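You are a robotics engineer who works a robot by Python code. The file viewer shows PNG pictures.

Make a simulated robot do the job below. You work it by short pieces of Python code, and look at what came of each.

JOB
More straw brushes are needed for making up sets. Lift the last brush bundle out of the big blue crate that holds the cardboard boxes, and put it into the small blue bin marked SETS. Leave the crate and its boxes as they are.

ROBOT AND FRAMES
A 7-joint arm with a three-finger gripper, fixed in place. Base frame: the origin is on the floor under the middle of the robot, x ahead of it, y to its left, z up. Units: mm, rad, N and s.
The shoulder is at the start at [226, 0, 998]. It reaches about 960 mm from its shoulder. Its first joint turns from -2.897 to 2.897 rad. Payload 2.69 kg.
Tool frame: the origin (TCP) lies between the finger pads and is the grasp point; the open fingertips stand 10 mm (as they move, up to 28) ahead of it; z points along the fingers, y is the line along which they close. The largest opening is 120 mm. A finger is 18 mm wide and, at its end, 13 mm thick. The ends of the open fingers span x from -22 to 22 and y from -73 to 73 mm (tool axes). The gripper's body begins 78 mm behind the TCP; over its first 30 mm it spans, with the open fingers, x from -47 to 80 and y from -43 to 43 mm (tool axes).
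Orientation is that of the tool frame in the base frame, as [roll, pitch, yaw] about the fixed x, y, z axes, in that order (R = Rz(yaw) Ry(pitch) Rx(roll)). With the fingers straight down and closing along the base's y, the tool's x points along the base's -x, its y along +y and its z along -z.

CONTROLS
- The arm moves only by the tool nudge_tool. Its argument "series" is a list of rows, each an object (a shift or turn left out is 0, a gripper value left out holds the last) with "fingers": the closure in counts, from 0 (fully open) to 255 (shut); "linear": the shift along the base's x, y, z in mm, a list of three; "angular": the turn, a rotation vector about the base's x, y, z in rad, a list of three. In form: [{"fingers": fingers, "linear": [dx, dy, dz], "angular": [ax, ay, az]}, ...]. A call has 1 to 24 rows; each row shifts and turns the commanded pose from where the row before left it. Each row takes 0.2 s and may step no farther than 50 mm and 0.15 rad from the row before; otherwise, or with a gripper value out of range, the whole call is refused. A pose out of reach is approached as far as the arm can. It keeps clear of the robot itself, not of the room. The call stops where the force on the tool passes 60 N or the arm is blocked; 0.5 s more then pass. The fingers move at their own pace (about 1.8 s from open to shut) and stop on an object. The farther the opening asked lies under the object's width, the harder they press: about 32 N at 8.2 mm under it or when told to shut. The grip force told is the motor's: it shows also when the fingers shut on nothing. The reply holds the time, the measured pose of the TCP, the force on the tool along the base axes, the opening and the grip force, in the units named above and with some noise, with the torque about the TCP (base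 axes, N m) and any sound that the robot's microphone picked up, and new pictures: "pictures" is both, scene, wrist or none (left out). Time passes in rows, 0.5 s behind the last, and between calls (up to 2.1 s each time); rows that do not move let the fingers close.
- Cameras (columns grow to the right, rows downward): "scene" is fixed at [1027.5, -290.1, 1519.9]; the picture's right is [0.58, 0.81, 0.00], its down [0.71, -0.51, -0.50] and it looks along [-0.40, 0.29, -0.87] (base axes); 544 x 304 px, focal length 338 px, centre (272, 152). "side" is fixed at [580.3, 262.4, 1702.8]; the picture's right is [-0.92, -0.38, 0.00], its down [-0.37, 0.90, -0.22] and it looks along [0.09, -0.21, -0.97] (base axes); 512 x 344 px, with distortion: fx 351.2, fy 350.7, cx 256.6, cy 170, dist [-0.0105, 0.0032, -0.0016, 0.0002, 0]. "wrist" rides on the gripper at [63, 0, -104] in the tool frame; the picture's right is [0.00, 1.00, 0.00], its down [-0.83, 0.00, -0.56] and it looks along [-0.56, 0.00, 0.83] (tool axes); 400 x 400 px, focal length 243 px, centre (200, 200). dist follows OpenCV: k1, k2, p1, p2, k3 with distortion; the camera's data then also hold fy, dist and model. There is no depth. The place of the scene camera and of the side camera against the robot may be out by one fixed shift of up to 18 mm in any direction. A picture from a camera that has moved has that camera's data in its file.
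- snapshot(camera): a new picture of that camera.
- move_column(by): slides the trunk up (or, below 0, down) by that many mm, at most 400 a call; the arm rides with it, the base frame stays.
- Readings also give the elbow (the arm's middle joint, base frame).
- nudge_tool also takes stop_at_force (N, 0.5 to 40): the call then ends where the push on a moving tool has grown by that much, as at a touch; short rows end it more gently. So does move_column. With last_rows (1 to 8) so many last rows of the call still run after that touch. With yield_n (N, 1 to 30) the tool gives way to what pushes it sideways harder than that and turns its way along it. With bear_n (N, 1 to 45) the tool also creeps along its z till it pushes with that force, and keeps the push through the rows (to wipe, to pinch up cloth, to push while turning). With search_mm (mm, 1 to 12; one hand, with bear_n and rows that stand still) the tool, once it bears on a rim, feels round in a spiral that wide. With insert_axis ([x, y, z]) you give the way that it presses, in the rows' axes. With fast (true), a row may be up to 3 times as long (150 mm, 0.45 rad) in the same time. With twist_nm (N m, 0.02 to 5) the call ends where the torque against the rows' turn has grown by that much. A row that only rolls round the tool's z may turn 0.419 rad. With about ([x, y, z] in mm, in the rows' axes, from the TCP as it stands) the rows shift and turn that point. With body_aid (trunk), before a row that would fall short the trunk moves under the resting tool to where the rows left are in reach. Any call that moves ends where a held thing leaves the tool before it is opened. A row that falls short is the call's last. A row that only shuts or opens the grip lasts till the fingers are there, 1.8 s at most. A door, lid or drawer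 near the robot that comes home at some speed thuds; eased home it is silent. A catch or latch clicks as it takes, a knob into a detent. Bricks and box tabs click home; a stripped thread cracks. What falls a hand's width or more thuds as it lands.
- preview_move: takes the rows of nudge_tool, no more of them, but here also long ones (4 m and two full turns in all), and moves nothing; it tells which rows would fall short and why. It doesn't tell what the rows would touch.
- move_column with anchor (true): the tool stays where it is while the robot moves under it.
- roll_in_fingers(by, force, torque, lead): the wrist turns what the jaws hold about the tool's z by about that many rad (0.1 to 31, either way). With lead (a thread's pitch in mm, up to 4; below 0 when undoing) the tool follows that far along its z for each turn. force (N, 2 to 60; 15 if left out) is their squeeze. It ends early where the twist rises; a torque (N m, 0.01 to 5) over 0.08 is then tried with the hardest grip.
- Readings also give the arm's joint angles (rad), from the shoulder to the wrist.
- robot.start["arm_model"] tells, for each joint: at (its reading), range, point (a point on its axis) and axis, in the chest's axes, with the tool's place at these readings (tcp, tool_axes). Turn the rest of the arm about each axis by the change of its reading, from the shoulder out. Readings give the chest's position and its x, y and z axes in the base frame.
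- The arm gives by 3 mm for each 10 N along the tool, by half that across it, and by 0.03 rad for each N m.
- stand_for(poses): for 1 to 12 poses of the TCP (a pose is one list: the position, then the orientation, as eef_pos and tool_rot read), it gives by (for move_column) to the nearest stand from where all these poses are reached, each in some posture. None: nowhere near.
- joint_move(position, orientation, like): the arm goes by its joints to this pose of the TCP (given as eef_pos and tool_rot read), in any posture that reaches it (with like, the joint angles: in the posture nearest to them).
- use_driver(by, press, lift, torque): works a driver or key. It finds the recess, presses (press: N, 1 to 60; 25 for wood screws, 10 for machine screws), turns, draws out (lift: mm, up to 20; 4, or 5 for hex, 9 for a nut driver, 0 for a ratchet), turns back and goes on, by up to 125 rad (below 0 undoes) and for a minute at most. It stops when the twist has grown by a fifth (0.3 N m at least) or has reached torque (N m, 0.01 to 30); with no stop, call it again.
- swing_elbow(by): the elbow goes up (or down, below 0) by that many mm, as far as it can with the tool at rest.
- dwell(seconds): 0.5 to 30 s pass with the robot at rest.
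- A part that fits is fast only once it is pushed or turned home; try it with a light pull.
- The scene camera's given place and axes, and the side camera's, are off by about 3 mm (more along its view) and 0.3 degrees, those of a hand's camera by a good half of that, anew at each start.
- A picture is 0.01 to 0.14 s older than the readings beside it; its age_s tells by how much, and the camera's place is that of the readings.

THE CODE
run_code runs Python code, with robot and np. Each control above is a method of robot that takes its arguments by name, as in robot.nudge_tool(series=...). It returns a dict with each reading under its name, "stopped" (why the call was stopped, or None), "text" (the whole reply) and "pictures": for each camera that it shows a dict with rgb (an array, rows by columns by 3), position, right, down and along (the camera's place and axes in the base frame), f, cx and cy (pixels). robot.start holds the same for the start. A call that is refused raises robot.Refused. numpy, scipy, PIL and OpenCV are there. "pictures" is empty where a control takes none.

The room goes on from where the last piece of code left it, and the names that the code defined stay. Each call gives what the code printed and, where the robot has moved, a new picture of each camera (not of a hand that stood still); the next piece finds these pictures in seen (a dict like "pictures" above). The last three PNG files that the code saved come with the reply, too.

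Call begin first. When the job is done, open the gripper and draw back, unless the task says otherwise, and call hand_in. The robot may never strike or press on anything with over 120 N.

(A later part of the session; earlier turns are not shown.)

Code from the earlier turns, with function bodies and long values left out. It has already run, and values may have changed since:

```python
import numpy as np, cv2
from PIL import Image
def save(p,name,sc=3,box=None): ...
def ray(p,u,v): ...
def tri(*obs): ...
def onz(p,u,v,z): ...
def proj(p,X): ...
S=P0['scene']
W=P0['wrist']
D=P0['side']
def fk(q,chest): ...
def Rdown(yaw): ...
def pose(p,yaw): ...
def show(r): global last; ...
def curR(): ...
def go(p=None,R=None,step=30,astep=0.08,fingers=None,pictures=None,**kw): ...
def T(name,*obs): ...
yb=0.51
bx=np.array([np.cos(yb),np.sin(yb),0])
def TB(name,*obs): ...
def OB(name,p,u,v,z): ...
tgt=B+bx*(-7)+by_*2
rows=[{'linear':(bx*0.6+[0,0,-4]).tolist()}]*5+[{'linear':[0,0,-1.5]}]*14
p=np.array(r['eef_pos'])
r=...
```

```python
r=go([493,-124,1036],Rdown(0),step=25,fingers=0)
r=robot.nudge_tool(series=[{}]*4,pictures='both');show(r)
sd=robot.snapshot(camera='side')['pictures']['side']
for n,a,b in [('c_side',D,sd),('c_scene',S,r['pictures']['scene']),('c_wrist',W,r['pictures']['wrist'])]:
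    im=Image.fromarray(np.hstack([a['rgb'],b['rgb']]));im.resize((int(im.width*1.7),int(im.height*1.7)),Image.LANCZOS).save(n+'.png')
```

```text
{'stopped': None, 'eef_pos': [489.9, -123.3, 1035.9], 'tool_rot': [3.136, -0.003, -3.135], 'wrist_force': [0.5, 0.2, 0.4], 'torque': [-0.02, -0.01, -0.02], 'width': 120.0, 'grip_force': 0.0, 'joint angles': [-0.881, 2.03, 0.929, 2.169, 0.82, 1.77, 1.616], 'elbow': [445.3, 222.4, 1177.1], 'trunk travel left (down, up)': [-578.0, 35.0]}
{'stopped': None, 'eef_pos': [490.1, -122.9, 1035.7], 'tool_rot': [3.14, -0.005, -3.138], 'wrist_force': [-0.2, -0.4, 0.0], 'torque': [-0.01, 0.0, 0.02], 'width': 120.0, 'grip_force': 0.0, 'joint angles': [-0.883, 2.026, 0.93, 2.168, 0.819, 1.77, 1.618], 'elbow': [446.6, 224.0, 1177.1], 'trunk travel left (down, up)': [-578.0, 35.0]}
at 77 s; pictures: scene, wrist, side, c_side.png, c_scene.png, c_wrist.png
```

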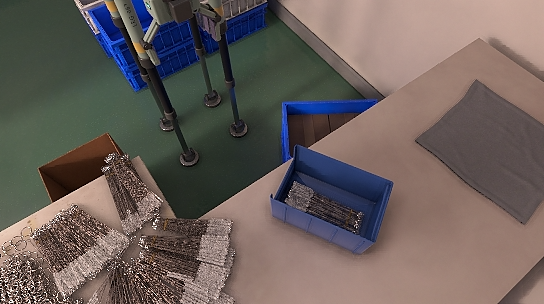

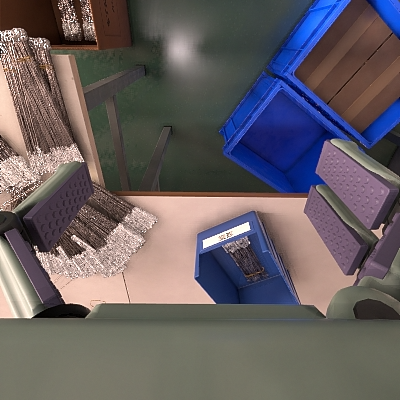

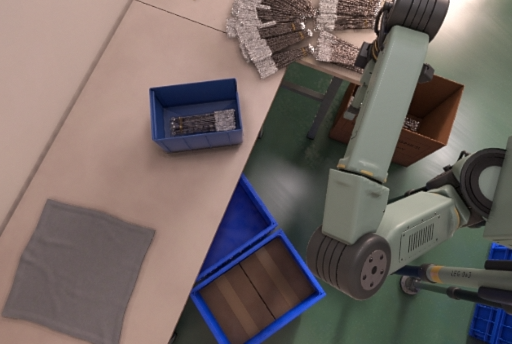

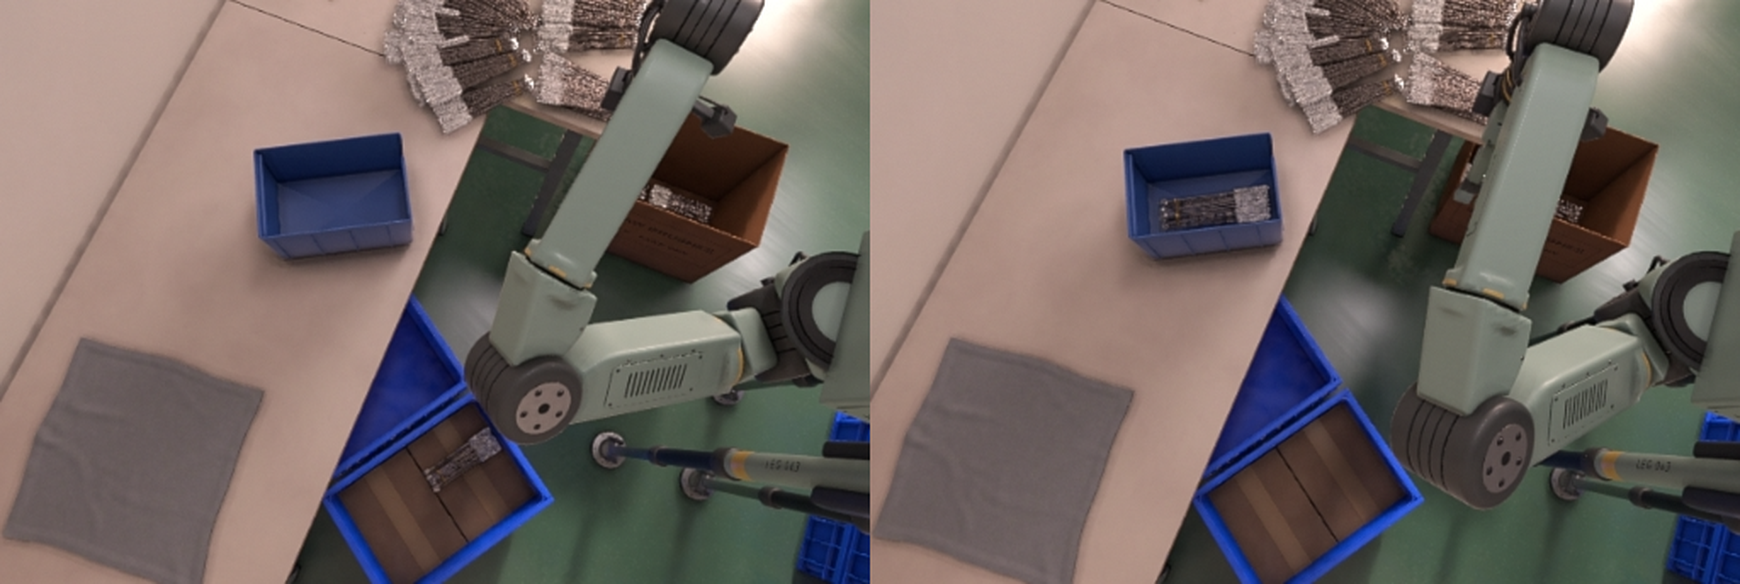

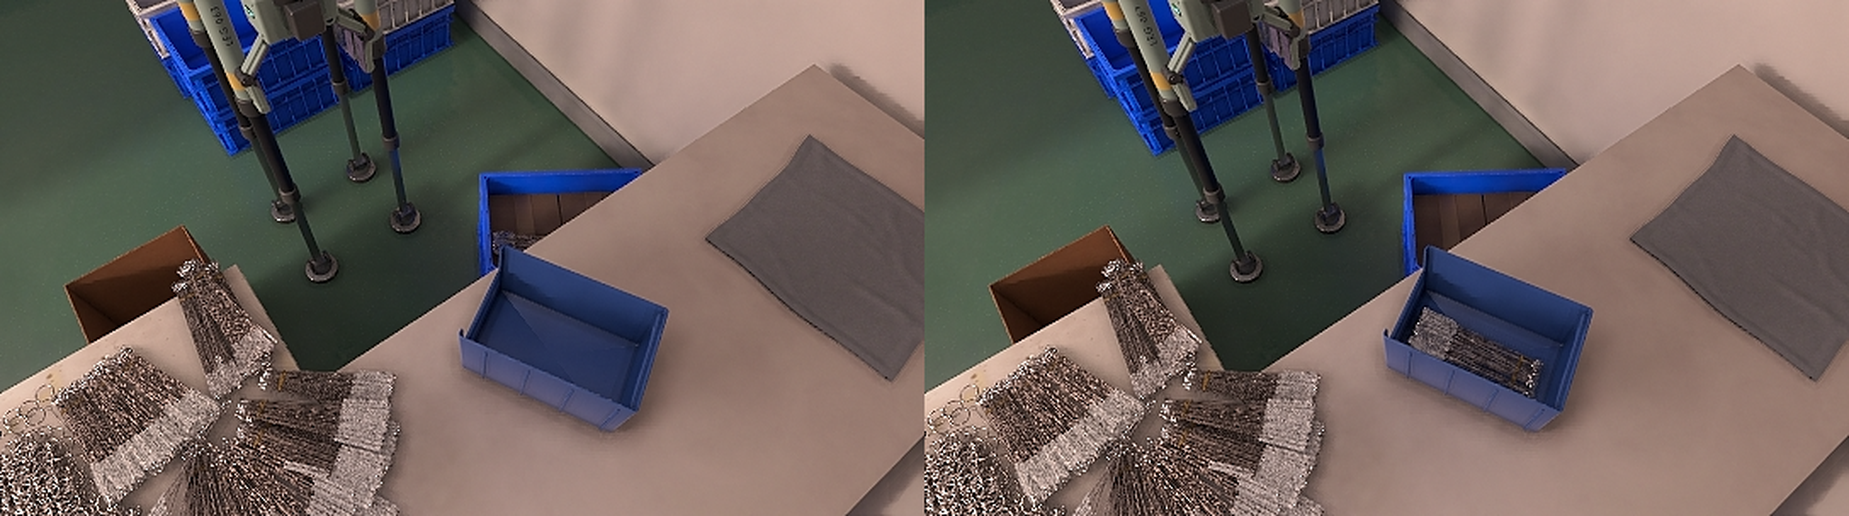

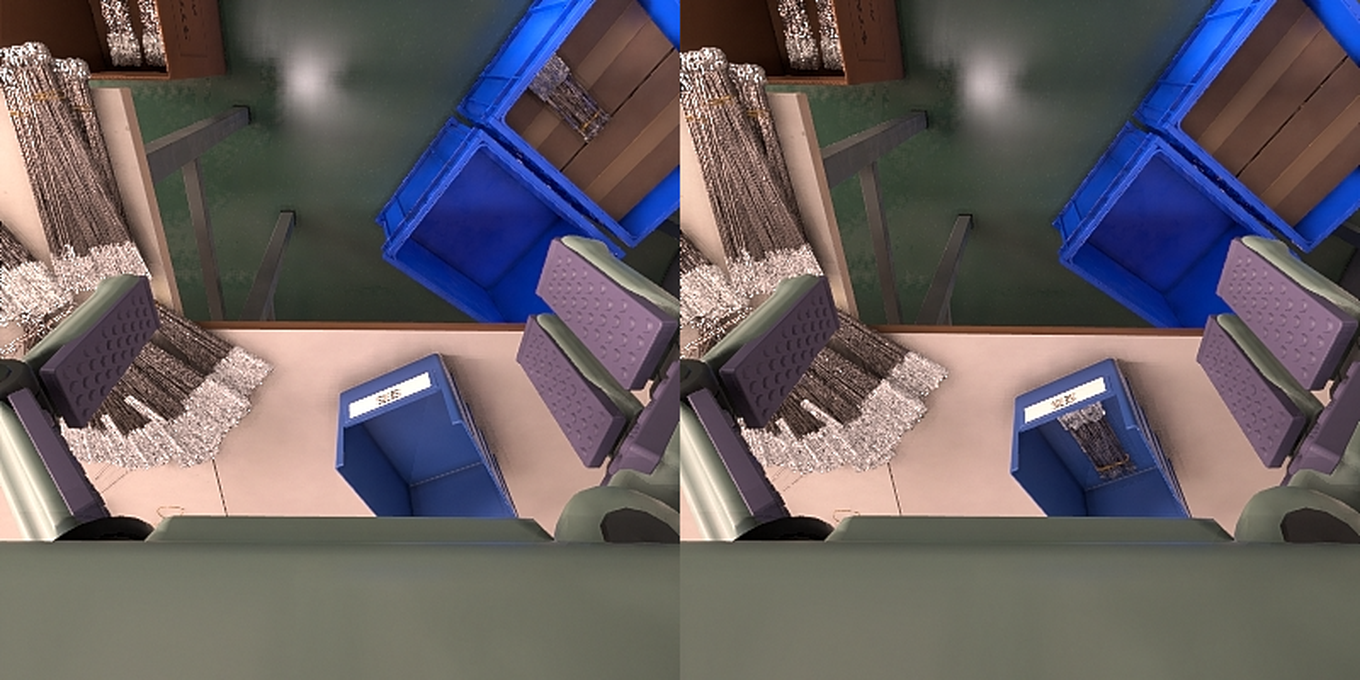

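Request:
hand_in()

```text
Handed in.
```

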